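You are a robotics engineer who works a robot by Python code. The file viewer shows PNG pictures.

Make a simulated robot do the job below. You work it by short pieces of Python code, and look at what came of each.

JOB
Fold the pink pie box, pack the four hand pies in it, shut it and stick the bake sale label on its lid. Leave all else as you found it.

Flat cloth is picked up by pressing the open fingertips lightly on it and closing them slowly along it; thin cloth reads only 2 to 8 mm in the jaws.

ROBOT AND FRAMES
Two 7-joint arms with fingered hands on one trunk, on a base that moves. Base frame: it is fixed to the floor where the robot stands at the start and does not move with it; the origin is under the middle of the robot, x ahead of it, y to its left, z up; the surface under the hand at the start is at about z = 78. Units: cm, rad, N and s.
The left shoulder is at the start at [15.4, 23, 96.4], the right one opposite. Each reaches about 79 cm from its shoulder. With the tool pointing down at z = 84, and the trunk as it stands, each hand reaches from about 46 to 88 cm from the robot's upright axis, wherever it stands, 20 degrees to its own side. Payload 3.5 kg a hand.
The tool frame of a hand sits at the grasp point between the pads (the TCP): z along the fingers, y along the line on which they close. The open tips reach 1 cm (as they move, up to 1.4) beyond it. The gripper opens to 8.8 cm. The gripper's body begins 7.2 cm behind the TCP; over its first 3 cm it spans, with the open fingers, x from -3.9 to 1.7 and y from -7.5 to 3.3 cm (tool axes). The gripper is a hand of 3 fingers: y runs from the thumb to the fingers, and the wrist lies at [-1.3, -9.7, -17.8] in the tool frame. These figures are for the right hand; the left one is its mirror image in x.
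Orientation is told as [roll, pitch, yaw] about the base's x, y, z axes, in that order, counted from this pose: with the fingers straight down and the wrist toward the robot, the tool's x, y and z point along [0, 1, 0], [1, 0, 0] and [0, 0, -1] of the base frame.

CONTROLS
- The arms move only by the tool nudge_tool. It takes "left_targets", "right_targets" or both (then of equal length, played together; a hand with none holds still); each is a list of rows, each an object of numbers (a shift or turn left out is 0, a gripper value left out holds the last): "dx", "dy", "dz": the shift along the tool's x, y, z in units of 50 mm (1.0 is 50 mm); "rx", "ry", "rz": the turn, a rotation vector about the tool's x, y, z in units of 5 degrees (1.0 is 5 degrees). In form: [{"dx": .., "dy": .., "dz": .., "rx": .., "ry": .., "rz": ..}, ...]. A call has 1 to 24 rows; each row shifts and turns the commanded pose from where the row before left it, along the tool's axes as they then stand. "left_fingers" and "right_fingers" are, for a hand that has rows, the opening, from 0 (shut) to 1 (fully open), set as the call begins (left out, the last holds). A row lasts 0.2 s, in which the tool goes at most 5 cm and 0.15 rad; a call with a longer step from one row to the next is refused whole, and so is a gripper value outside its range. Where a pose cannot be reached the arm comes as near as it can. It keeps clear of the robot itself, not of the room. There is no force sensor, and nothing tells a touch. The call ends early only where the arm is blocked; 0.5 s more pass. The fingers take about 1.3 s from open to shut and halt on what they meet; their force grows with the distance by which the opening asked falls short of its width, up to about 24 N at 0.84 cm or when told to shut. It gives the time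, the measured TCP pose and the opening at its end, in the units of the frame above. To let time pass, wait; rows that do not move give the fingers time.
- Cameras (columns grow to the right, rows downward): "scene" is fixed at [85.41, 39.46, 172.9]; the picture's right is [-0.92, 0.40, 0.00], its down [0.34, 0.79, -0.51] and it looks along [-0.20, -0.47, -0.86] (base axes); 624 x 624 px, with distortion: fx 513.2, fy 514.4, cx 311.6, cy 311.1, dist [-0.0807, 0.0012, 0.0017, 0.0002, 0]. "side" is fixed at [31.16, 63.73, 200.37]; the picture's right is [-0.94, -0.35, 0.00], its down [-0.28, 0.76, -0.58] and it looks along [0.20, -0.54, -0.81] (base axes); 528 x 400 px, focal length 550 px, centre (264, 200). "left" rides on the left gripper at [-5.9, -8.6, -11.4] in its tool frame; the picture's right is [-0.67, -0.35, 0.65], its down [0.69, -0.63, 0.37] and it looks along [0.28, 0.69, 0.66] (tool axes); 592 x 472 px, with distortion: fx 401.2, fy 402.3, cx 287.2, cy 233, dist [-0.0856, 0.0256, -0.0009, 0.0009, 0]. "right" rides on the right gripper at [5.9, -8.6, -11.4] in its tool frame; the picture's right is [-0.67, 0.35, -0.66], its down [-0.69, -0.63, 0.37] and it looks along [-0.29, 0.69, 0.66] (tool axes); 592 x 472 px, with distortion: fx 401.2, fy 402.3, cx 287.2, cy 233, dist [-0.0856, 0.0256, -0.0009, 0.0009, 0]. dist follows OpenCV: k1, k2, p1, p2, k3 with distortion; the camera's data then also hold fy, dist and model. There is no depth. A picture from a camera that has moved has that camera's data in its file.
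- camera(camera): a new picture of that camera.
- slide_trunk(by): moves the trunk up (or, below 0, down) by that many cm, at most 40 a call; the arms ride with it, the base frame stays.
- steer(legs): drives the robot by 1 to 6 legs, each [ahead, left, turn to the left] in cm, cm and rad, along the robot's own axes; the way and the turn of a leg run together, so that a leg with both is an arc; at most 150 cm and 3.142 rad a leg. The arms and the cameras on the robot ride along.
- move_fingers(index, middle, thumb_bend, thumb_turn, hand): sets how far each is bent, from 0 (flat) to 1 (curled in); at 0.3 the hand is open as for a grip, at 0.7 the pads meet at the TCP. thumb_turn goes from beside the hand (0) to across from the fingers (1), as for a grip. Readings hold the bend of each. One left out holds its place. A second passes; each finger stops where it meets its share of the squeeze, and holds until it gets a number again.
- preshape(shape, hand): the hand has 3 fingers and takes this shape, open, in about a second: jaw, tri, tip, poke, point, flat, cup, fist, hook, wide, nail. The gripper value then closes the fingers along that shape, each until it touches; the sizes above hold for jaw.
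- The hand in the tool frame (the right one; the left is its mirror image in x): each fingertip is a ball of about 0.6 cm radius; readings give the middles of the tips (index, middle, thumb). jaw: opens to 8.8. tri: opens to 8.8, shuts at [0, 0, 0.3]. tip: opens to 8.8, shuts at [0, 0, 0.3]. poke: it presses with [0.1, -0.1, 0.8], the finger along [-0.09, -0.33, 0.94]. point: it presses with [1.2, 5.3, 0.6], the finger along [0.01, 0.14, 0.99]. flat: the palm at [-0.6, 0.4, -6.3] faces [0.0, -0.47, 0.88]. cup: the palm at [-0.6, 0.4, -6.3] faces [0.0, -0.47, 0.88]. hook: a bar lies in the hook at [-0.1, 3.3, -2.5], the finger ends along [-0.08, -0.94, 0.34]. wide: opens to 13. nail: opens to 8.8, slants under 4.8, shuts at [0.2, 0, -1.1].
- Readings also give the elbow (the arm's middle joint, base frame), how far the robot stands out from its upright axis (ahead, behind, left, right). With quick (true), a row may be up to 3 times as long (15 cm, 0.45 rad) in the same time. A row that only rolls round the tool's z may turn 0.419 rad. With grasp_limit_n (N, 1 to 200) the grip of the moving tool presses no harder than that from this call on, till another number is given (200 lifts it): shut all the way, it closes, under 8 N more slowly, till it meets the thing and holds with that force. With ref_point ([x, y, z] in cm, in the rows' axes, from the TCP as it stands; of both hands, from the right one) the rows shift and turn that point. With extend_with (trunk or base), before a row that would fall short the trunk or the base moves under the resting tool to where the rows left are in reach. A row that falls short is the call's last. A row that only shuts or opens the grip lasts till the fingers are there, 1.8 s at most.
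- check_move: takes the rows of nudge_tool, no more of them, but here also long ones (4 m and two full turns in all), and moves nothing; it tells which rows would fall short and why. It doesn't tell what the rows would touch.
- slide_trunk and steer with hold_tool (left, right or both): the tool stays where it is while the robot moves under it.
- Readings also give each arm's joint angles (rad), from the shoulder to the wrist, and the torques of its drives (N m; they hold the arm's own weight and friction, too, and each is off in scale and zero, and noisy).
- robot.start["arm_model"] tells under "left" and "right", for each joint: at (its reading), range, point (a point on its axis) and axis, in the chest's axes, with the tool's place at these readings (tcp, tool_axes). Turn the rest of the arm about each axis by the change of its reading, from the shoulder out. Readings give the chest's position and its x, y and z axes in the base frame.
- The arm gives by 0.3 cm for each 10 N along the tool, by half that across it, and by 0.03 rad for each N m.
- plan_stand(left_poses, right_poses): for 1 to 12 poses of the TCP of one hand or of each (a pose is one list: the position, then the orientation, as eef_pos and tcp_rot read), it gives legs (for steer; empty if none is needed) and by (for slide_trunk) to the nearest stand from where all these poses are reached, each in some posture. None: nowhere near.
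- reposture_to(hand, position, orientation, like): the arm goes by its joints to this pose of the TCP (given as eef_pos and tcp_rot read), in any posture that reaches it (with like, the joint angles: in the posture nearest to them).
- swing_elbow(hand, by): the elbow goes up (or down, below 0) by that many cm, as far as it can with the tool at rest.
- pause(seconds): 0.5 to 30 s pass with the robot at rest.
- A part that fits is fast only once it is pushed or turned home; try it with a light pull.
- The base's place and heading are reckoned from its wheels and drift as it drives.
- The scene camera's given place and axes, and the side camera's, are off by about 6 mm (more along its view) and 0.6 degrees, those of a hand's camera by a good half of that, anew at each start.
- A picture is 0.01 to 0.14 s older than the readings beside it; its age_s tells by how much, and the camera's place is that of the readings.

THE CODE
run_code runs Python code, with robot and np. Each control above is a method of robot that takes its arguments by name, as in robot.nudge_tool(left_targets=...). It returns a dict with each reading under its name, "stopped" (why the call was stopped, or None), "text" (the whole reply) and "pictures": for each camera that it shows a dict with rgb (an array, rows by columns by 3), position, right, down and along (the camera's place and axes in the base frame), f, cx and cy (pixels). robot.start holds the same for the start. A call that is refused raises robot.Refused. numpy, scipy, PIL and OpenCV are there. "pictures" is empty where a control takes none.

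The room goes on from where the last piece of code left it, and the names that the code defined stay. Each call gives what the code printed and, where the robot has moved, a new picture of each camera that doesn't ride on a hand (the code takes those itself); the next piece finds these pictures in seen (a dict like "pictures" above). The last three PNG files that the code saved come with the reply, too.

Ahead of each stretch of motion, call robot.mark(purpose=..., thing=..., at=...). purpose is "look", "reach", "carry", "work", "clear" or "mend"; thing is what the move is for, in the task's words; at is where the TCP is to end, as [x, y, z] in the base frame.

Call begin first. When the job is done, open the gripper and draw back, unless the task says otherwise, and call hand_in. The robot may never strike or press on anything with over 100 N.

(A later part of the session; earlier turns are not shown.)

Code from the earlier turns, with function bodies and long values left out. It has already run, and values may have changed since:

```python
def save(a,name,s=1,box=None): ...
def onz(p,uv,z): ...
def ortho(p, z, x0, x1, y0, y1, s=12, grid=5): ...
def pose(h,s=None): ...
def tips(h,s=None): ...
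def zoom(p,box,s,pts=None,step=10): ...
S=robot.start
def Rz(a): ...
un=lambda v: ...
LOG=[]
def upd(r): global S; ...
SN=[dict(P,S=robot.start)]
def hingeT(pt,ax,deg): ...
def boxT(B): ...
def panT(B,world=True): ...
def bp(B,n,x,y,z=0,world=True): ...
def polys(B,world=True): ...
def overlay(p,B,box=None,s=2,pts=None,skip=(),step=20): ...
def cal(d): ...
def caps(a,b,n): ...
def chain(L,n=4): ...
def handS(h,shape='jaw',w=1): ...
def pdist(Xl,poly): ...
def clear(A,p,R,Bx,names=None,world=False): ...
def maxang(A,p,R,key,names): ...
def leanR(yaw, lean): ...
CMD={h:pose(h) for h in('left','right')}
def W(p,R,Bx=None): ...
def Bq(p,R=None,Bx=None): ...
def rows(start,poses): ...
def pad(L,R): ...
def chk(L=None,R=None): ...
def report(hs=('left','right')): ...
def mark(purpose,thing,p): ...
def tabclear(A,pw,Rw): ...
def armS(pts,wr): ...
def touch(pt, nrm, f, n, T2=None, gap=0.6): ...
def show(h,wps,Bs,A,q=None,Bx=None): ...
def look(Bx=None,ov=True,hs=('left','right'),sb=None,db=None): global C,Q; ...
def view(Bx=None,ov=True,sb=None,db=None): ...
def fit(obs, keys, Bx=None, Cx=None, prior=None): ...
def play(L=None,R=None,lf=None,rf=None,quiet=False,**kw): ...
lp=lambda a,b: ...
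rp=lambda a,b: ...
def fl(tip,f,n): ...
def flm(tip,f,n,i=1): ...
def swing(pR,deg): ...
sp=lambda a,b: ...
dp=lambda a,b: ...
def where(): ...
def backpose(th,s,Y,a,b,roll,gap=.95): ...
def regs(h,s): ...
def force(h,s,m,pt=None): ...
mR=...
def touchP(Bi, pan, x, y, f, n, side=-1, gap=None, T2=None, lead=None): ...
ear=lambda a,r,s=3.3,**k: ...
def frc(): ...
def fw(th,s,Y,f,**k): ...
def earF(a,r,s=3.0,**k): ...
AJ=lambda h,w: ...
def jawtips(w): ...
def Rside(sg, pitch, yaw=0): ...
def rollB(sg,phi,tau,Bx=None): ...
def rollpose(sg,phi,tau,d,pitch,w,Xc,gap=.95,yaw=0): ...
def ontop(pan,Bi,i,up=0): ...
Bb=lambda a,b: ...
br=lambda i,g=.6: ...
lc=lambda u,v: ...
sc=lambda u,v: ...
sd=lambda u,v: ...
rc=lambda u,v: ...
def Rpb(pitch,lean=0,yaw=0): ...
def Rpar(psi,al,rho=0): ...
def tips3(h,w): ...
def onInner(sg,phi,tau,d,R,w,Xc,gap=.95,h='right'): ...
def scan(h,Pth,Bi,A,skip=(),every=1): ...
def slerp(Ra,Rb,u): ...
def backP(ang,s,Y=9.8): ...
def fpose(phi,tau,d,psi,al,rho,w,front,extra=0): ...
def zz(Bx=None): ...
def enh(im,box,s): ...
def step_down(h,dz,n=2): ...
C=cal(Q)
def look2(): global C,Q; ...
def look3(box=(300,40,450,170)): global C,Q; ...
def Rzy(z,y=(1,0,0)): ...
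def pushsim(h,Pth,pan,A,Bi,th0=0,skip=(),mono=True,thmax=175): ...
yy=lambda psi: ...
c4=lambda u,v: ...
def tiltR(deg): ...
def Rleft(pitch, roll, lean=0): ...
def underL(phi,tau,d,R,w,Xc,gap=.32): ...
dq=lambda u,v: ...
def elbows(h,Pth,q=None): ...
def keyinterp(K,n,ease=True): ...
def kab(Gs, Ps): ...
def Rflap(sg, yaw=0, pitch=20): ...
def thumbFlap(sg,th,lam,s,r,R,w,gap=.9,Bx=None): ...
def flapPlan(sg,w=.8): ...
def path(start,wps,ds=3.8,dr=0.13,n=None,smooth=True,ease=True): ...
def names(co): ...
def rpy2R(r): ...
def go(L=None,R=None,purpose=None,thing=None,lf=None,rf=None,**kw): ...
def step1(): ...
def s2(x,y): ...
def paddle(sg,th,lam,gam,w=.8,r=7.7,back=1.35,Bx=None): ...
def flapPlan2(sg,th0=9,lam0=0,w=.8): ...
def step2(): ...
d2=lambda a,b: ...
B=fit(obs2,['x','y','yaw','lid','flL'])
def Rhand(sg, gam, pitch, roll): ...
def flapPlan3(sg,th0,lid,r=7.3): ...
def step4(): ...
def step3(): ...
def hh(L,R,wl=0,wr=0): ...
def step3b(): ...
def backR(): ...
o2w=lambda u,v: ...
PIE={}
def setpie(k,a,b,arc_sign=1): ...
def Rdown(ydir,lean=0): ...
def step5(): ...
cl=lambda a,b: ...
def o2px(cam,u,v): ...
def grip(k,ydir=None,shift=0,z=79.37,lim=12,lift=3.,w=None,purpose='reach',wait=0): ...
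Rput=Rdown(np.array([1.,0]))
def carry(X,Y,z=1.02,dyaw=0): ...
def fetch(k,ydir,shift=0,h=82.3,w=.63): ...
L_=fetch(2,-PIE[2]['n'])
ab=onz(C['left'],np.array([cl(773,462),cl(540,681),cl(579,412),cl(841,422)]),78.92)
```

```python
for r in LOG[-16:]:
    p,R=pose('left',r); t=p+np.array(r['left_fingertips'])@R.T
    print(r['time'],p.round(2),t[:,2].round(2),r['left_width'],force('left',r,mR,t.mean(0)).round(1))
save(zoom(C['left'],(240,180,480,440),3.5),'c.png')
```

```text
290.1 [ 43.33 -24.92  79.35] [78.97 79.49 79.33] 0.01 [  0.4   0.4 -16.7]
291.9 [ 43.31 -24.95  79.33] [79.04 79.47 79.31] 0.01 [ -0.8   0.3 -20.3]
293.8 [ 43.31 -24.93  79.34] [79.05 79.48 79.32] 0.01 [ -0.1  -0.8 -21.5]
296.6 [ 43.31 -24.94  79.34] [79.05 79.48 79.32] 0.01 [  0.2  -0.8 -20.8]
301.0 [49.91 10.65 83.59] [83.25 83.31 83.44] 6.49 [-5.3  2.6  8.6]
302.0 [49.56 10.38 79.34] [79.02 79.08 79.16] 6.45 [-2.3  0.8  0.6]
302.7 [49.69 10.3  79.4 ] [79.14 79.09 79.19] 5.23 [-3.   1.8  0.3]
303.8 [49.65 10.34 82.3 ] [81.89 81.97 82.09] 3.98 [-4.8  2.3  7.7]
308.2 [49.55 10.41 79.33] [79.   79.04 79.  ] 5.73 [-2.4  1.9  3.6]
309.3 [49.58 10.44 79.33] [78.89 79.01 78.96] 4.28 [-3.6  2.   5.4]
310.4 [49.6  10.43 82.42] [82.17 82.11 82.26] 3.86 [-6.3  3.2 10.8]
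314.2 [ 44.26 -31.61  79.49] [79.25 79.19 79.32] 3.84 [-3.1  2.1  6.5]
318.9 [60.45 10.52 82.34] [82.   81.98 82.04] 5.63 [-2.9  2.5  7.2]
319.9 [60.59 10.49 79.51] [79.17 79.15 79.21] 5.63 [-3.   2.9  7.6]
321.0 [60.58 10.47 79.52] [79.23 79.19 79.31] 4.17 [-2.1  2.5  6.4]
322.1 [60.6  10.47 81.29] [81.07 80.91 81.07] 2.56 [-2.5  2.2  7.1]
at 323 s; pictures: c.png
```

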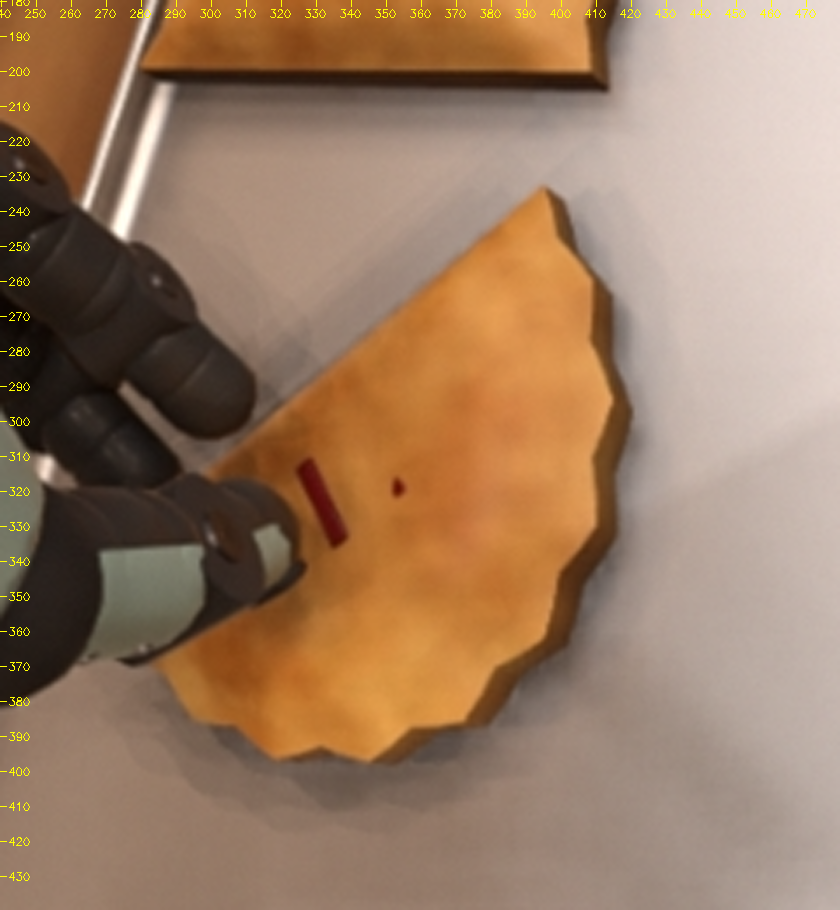

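```python
def fz(r=None):
    r=r or S; p,R=pose('left',r); t=p+np.array(r['left_fingertips'])@R.T; return force('left',r,mR,t.mean(0))[2]
def grip(k,ydir=None,shift=0,z=79.22,lim=12,lift=2.,w=None,purpose='reach',wait=0,lean=1.2,wmax=4.9):
    G=Rdown(PIE[k]['n'] if ydir is None else ydir,lean); c=PIE[k]['c']+shift*PIE[k]['n']; f0=fz()
    err=(pose('left')[0]-CMD['left'][0])[:2]*.7
    tg=(np.r_[c-err,z],G)
    mark(purpose,'hand pie',tg[0])
    r=go([CMD['left']]*wait+path(CMD['left'],[tg],ds=1.8)+[tg],None,quiet=True,lf=w); print('down',pose('left')[0],tips('left')[:,2].round(2),S['left_width'],round(f0-fz(),1))
    if f0-fz()<1.5 and pose('left')[0][2]>79.38:
        tg=(tg[0]-[0,0,min(.2,pose('left')[0][2]-79.3)],G); r=play([tg],None,quiet=True); print('lower',pose('left')[0],tips('left')[:,2].round(2),round(f0-fz(),1))
    r=play([tg],None,lf=0,grasp_limit_n=lim,quiet=True); print('shut',pose('left')[0],tips('left').round(2).tolist(),S['left_width'],round(f0-fz(),1))
    if S['left_width']>wmax: print('not closed on the pie'); return False
    mark('carry','hand pie',tg[0]+[0,0,lift])
    r=play([(tg[0]+[0,0,h_],G) for h_ in np.array([.25,.6,1])*lift],None,quiet=True); print('up',pose('left')[0],S['left_width'])
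    return S['left_width']>3.4
v=onz(C['left'],np.array([[332,323.]]),79.92)[0]; a=onz(C['left'],np.array([[395.5,233.5],[318,408.5*0+298.]]),78.92); print(v,a)
d=un(a[1,:2]-a[0,:2]); setpie(2,a[0,:2],a[0,:2]+d*8.25)
PIE[2]['c']=(PIE[2]['c']+v[:2])/2+[-.08,.03]; print(PIE[2]['c'])
ok=grip(2,-PIE[2]['n'],w=.64,purpose='mend',wait=2)
if ok: r=go(carry(2.25,4.6),None,'carry','hand pie into the pie box')
look()
```

```text
[60.10424717 10.77223454 79.92      ] [[57.85156126  6.77191448 78.92      ]
 [61.75541376  9.32882085 78.92      ]]
2 [60.1  10.87] [-0.55  0.84] 8.25
[60.02056677 10.85232694]
EXTRA {"left joints allow a turn about the tool's z of": [1.571, -0.349]}
down [59.91 10.96 79.35] [79.07 79.12 78.96] 5.58 3.2
EXTRA {"left joints allow a turn about the tool's z of": [1.571, -0.349]}
shut [59.86 10.96 79.35] [[60.7, 8.67, 79.1], [62.03, 9.57, 79.06], [58.22, 13.52, 79.07]] 4.0 3.4
EXTRA {"left joints allow a turn about the tool's z of": [1.571, -2.269]}
up [59.79 10.92 81.27] 3.84
min clear (0.43, 'back') n 17
EXTRA {"left joints allow a turn about the tool's z of": [3.142, -0.698]}
left tcp(box) [2.3  4.58 1.15] err [0.05 0.18 0.13] rot [ 0.1  0.2 -0.2] w 3.79 bend [0.54, 0.54, 0.53, 1.0] 
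   tips [[4.67, 4.01, 0.84], [4.65, 5.62, 0.81], [-0.65, 4.63, 0.96]] 
   q [1.492, 0.759, -1.314, 1.96, 1.239, -1.744, 2.089] tau [18.24, 4.64, 8.56, 0.42, -0.13, -0.1, -0.02] elbow [-13.  34.  22.]
right tcp(box) [12.91 -5.87  4.52] err [ 0.08 -0.05  0.24] rot [-0.1 -0.1  0. ] w 7.04 bend [0.38, 0.38, 0.38, 0.98] 
   tips [[16.87, -4.57, 4.86], [16.91, -5.05, 3.53], [8.77, -6.55, 4.47]] 
   q [0.998, 0.77, -0.698, 1.391, 2.04, -0.658, 0.539] tau [13.13, 5.88, 5.41, 3.18, 0.17, 0.33, -0.04] elbow [-18. -40.  12.]
at 331 s; pictures: scene, side, a.png, b.png
```

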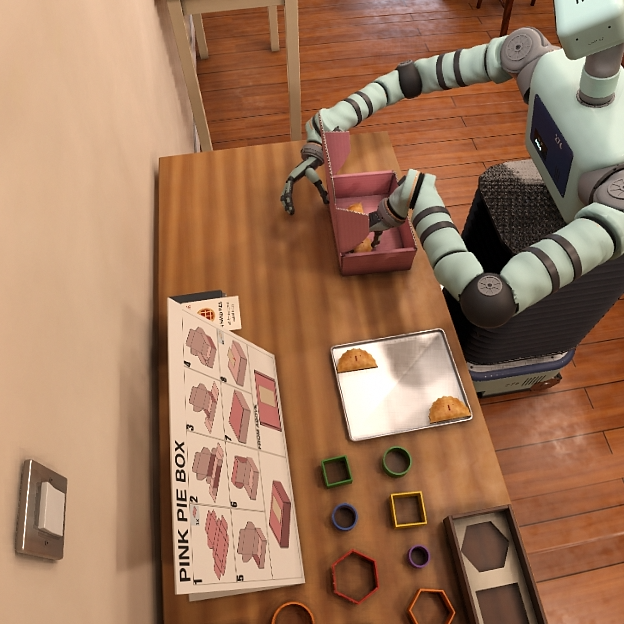

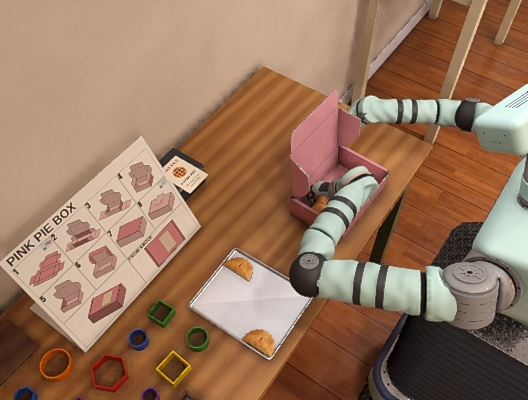

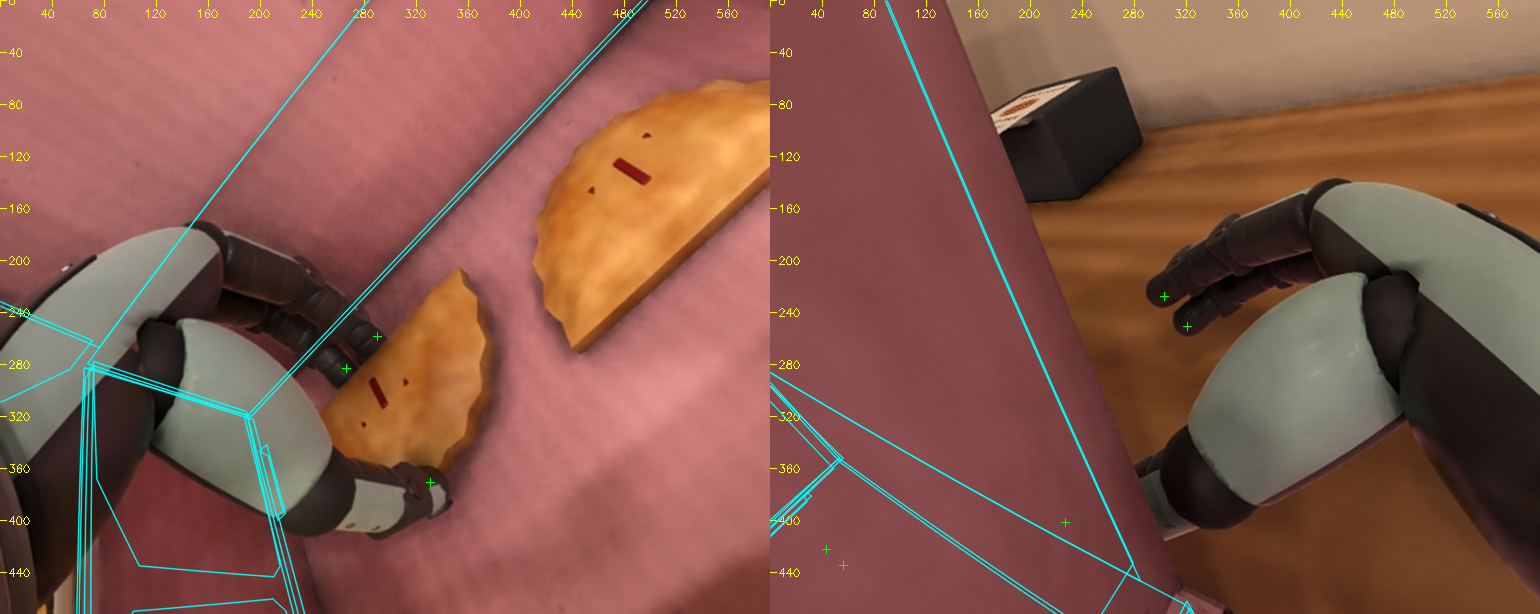

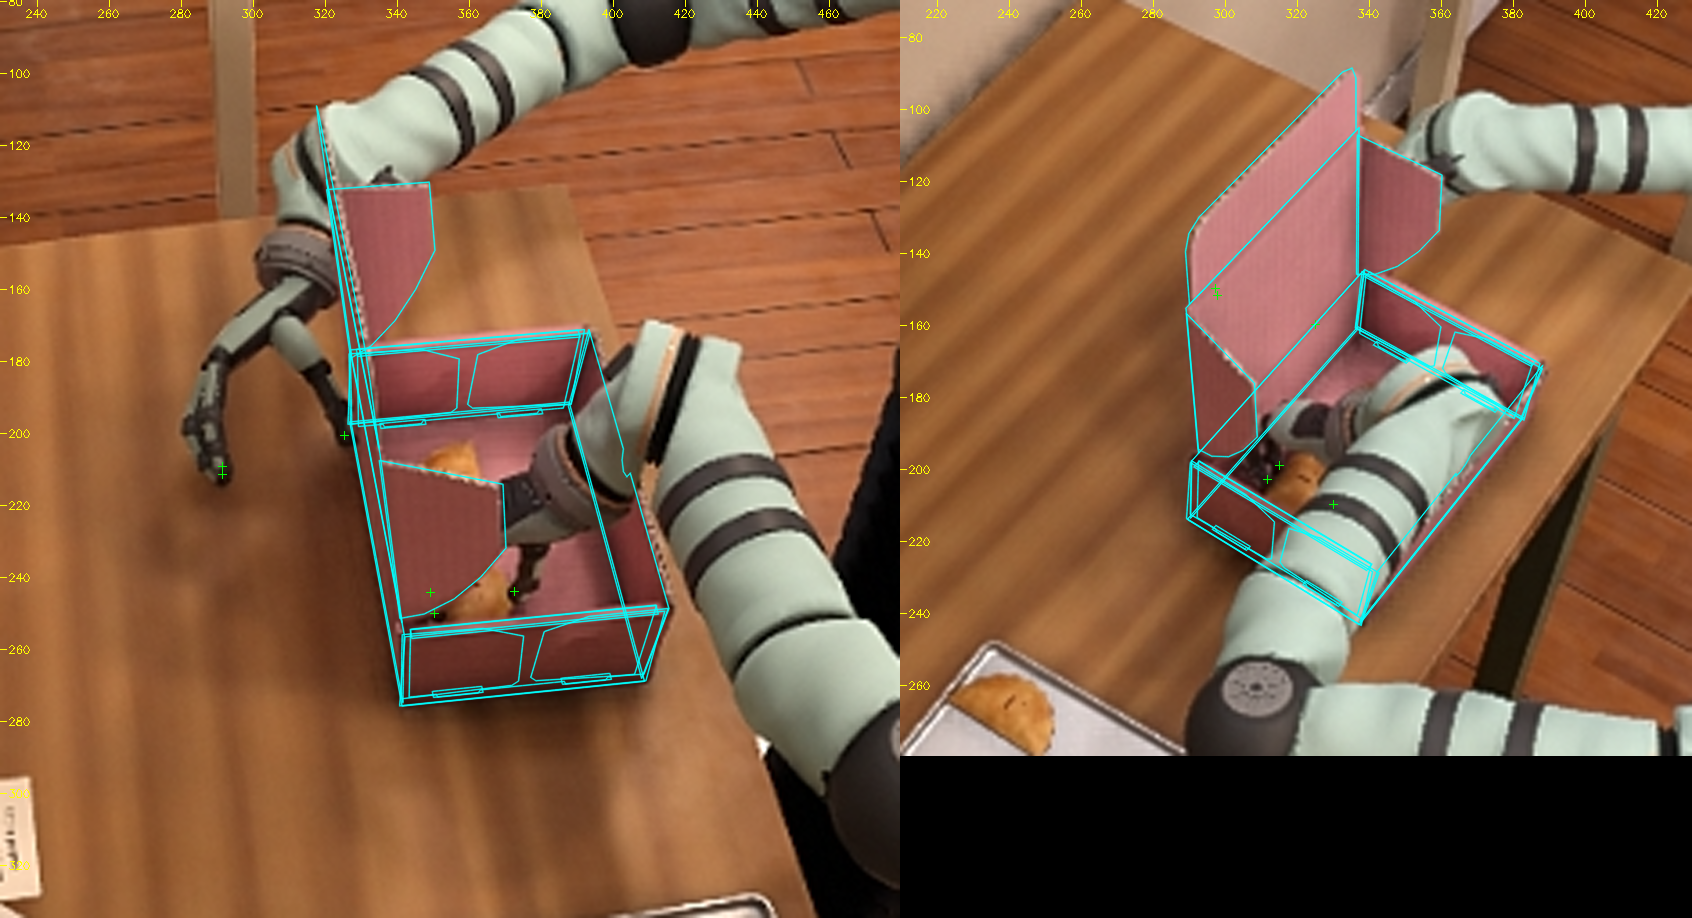

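```python
L_=fetch(1,PIE[1]['n'],shift=-.45)
r=go(L_,None,'reach','hand pie',lf=.63); look()
G=Rdown(PIE[1]['n']); tp=np.r_[PIE[1]['c']-.45*PIE[1]['n'],79.3]+tips3('left',.63)@G.T
save(zoom(C['left'],(150,150,592,472),3,np.r_[np.array([np.r_[PIE[1][e],78.92] for e in 'ab']),tp],20),'c.png')
save(np.hstack([ortho(C['left'],78.85,54,68,-4,10,s=50,grid=1),ortho(SN[-5]['scene'] if False else C['scene'],78.85,42,56,12,26,s=50,grid=1)]),'d.png')
```

```text
min clear (0.16, 'back') (1.77, 'flL') n 17 elbow (97.6, 97.6)
EXTRA {"left joints allow a turn about the tool's z of": [0.698, -2.967]}
left tcp(box) [ 7.9  33.22  3.99] err [-0.18  0.4   0.14] rot [-0.2  0.1  0. ] w 5.55 bend [0.45, 0.45, 0.45, 1.0] 
   tips [[7.47, 29.86, 3.65], [8.87, 29.91, 3.76], [7.72, 36.73, 3.72]] 
   q [1.241, 1.11, -0.838, 1.059, 2.567, -1.763, -0.89] tau [18.94, 8.79, 7.07, 0.44, 0.43, 0.2, 0.02] elbow [-20.  44.  22.]
right tcp(box) [12.9  -5.89  4.55] err [ 0.06 -0.07  0.27] rot [-0.1 -0.1  0. ] w 7.04 bend [0.38, 0.38, 0.38, 0.98] 
   tips [[16.86, -4.59, 4.89], [16.9, -5.08, 3.56], [8.75, -6.58, 4.5]] 
   q [0.998, 0.771, -0.7, 1.393, 2.039, -0.656, 0.541] tau [12.67, 5.48, 5.57, 2.92, 0.28, 0.26, -0.08] elbow [-18. -40.  12.]
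at 336 s; pictures: scene, side, b.png, c.png, d.png
```

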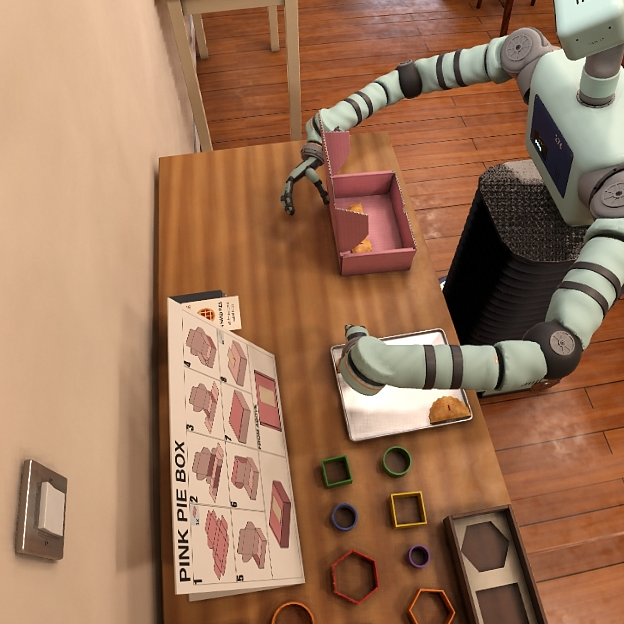

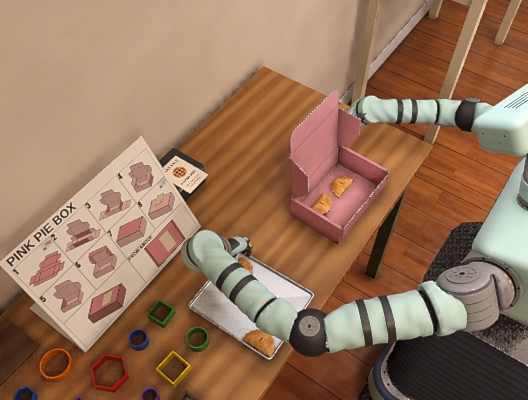

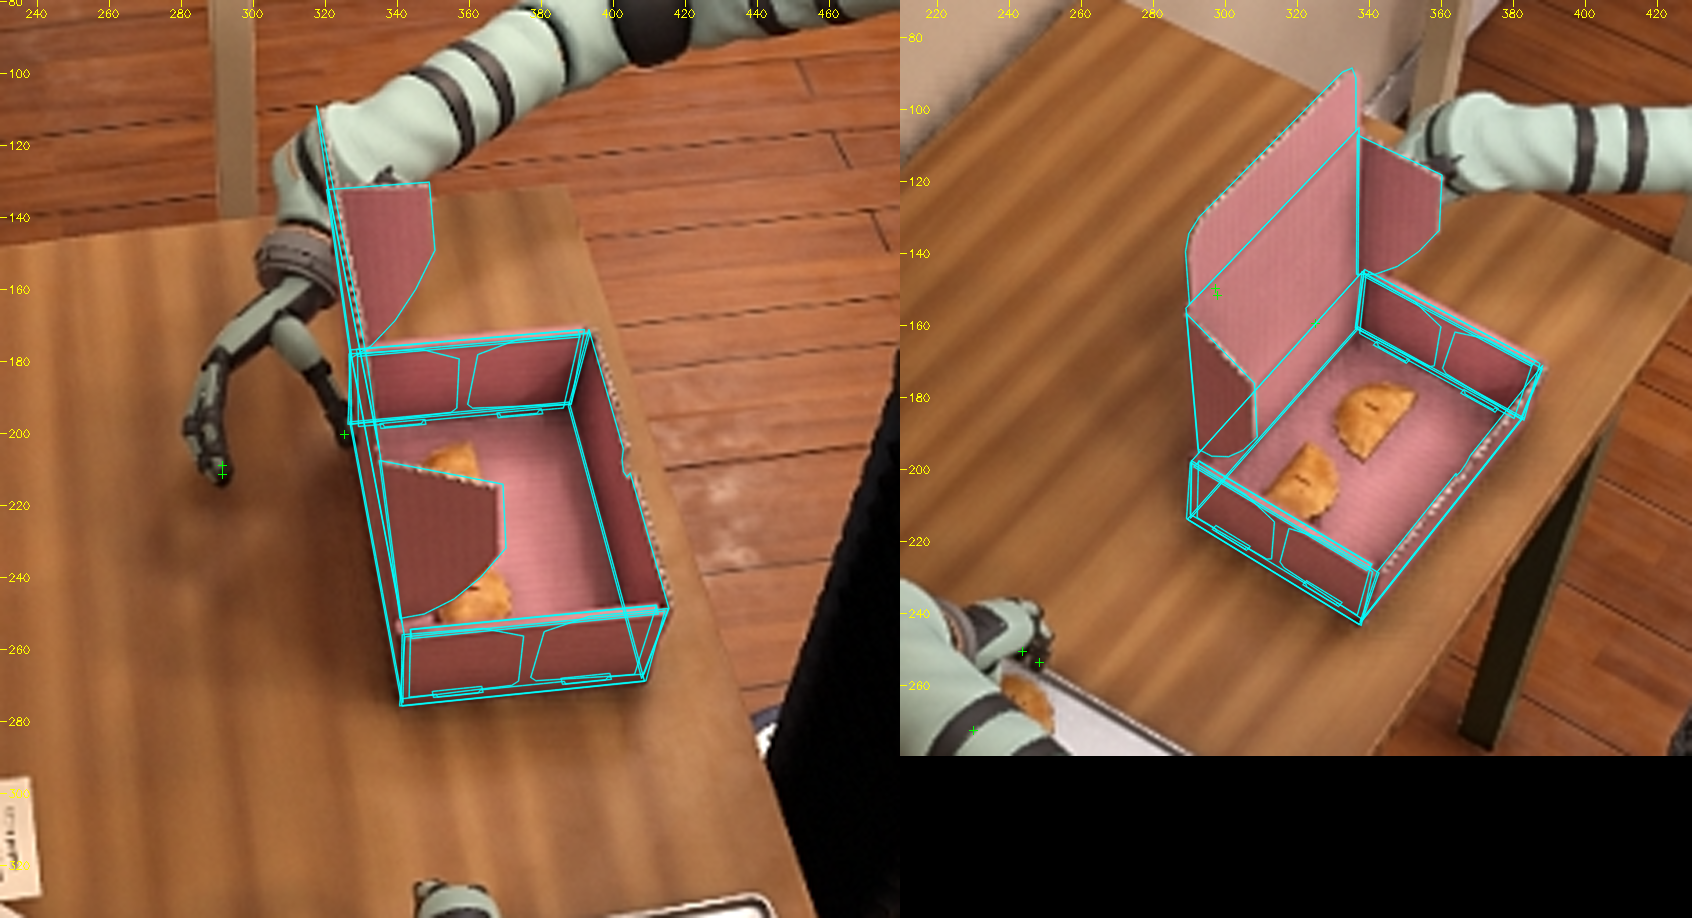

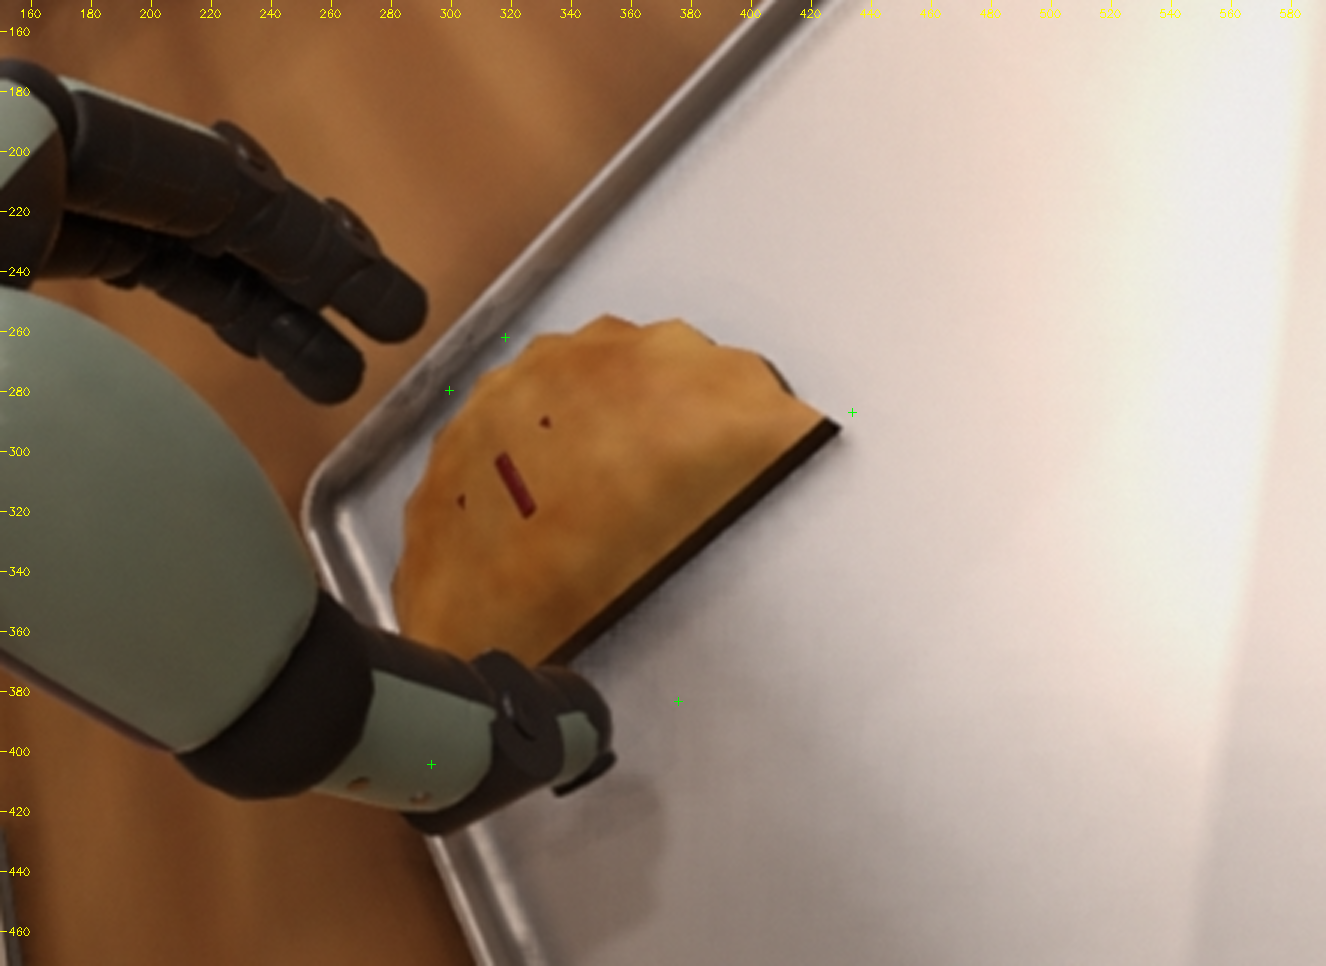

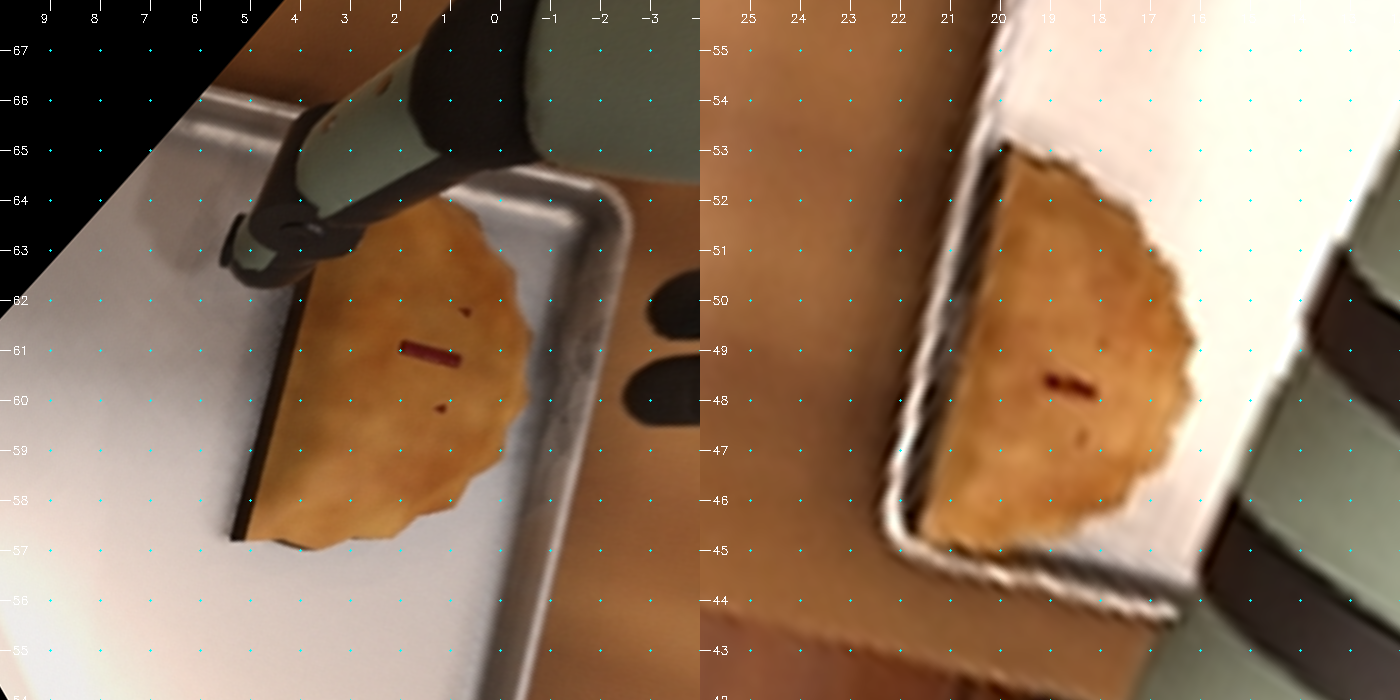

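```python
c3=lambda a,b:(150+(a+.5)/3-.5,150+(b+.5)/3-.5)
v=onz(C['left'],np.array([c3(516,486)]),79.92)[0]; a=onz(C['left'],np.array([c3(826,416),c3(540,665)]),78.92); print(v,a)
d=un(a[0,:2]-a[1,:2]); old=PIE[1]['c'].copy(); setpie(1,a[0,:2]-d*8.25,a[0,:2]); PIE[1]['c']=PIE[1]['c']*.8+old*.2; print(PIE[1]['c'])
ok=grip(1,shift=-.42)
if ok: r=go(carry(-3.45,-4.4),None,'carry','hand pie into the pie box')
look()
```

```text
[60.64953019  2.28915406 79.92      ] [[57.1790021   5.15867909 78.92      ]
 [62.59410173  3.79178656 78.92      ]]
1 [60.64  2.02] [-0.24 -0.97] 8.25
[60.59164774  2.05844473]
EXTRA {"left joints allow a turn about the tool's z of": [0.698, -2.967]}
down [60.88  2.58 79.46] [79.18 79.21 79.13] 5.53 5.6
EXTRA {"left joints allow a turn about the tool's z of": [0.698, -2.967]}
shut [60.91  2.6  79.44] [[59.82, 0.09, 79.23], [61.17, -0.09, 79.2], [61.77, 5.76, 79.18]] 4.57 4.8
EXTRA {"left joints allow a turn about the tool's z of": [0.698, -2.967]}
up [60.83  2.52 81.15] 3.74
min clear (0.46, 'front') n 21
EXTRA {"left joints allow a turn about the tool's z of": [3.491, -0.524]}
left tcp(box) [-3.78 -4.39  1.  ] err [-0.33  0.21 -0.02] rot [-0.1  0.1 -0.4] w 3.67 bend [0.55, 0.57, 0.52, 1.0] 
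   tips [[-1.48, -4.91, 0.65], [-1.62, -3.4, 0.67], [-6.78, -4.23, 0.82]] 
   q [1.637, 0.489, -1.44, 1.943, 1.363, -1.932, 2.436] tau [17.86, 3.58, 8.68, 0.8, -0.12, -0.15, -0.01] elbow [-11.  25.  23.]
right tcp(box) [12.86 -5.91  4.34] err [ 0.03 -0.09  0.06] rot [-0.  -0.1  0. ] w 7.0 bend [0.38, 0.38, 0.39, 0.98] 
   tips [[16.82, -4.62, 4.68], [16.86, -5.1, 3.35], [8.72, -6.6, 4.29]] 
   q [0.998, 0.77, -0.698, 1.389, 2.04, -0.658, 0.538] tau [13.14, 5.47, 5.43, 2.88, 0.2, 0.3, -0.05] elbow [-18. -40.  12.]
at 344 s; pictures: scene, side, a.png, b.png
```

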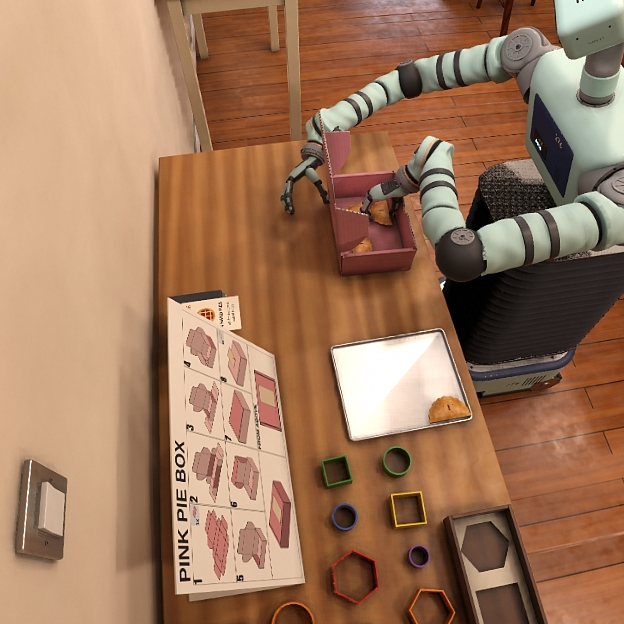

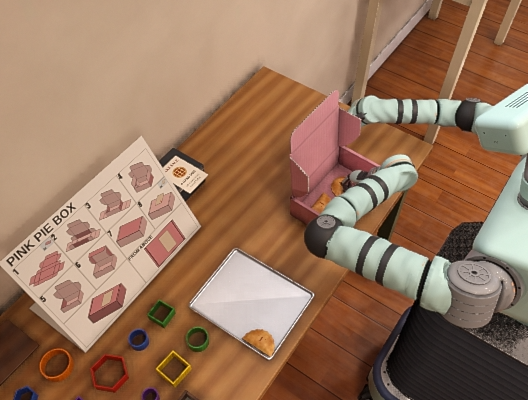

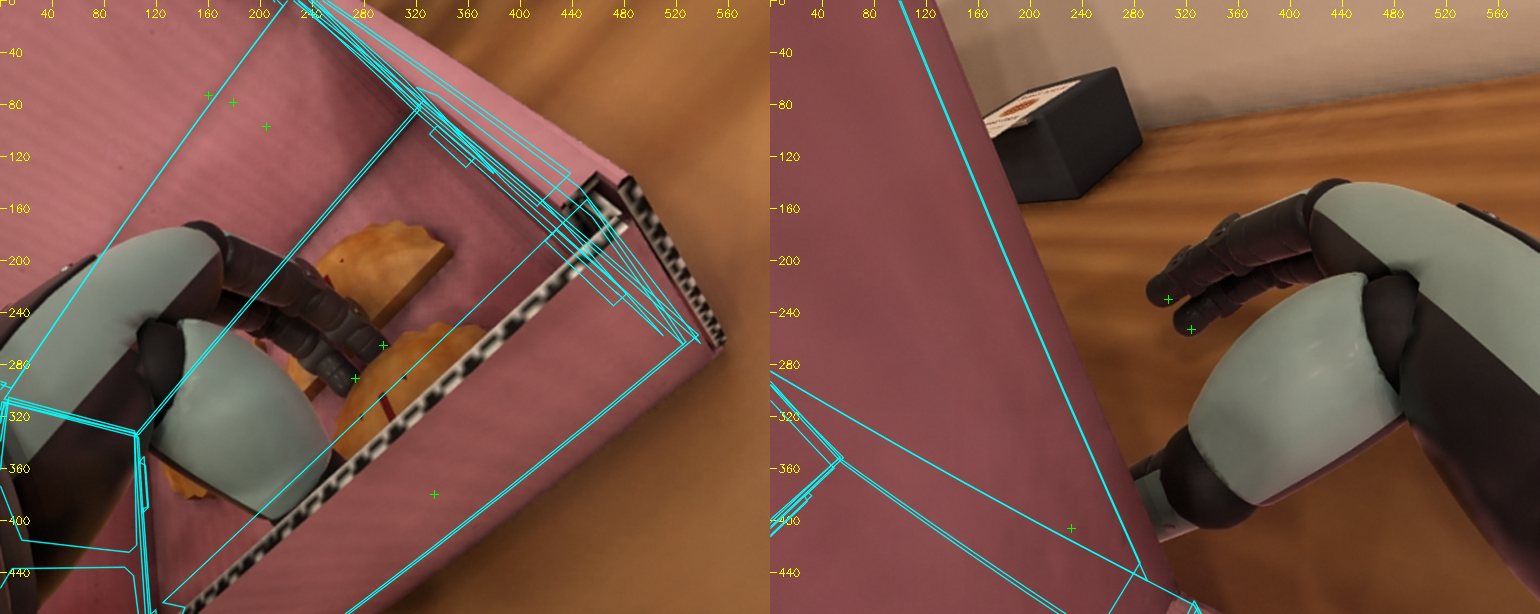

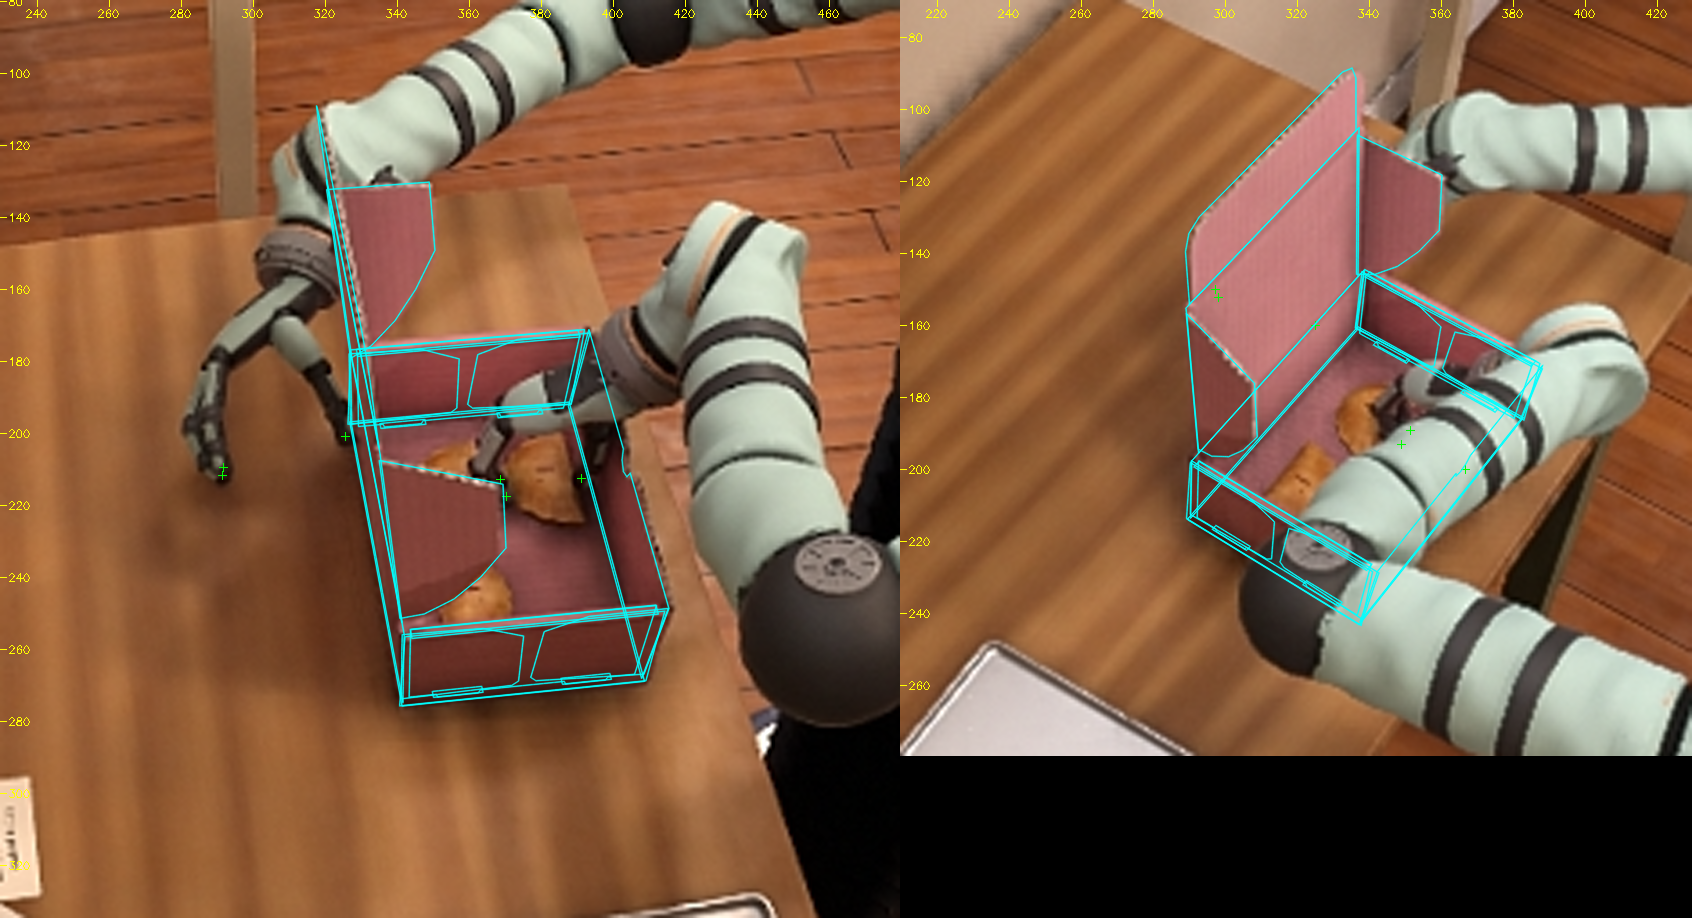

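```python
def fetch(k,ydir,shift=0,h=82.3,w=.63):
    p,R=Bq(*CMD['left']); G=Rdown(ydir); Rg=Bq(np.zeros(3),G)[1]; c=PIE[k]['c']+shift*PIE[k]['n']; cb=Bq(np.r_[c,80])
    wl=[W(p+[.3,0,2],R),W(np.array([p[0]+1,p[1]+.6,7.5]),R),W(np.array([-2.8,max(p[1]+3.5,4),10.2]),slerp(R,Rg,.15)),W(np.array([-3.6,14,10.5]),slerp(R,Rg,.45)),
        W(np.array([cb[0]*.6-1.,cb[1]*.7+4.2,8.6]),slerp(R,Rg,.85)),(np.r_[c,h],G)]
    L=[W(p+[.2,0,0],R)]+path(W(p+[.2,0,0],R),wl,ds=3.9)
    A=AJ('left',w); cl_=[min((v[0],k) for k,v in clear(A,*Bq(*x),B).items() if k!='base') for x in L]; print('min clear',min(cl_),sorted(cl_)[4],'n',len(L),'elbow',min(elbows('left',L)))
    return L
L_=fetch(4,PIE[4]['n'],shift=.6,w=.58)
r=go(L_,None,'reach','hand pie',lf=.58); look()
save(np.hstack([zoom(C['left'],(200,200,520,472),2.6,np.array([np.r_[PIE[4][e],78.92] for e in 'ab']),20)[:700],ortho(C['left'],78.85,42,56,12,26,s=50,grid=1)]),'c.png')
```

```text
min clear (0.45, 'front') (2.15, 'flL') n 18 elbow (100.9, 100.4)
EXTRA {"left joints allow a turn about the tool's z of": [0.524, -1.571]}
left tcp(box) [-7.99 44.4   3.92] err [-0.21  0.35  0.07] rot [-0.1  0.   0.2] w 5.12 bend [0.47, 0.47, 0.47, 1.0] 
   tips [[-8.25, 41.18, 3.52], [-6.82, 41.41, 3.6], [-8.24, 47.71, 3.74]] 
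   q [0.696, 1.714, -0.723, 1.541, 2.847, -1.491, -1.236] tau [10.08, 14.07, 8.24, -0.81, 0.39, 0.04, 0.04] elbow [-35.  52.  30.]
right tcp(box) [12.81 -5.93  4.54] err [-0.03 -0.11  0.26] rot [-0.1 -0.1  0. ] w 7.0 bend [0.38, 0.38, 0.39, 0.98] 
   tips [[16.76, -4.63, 4.88], [16.81, -5.12, 3.55], [8.66, -6.62, 4.49]] 
   q [1.002, 0.771, -0.7, 1.393, 2.04, -0.658, 0.543] tau [13.19, 6.01, 5.48, 3.06, 0.21, 0.32, -0.06] elbow [-18. -39.  12.]
at 348 s; pictures: scene, side, a.png, b.png, c.png
```

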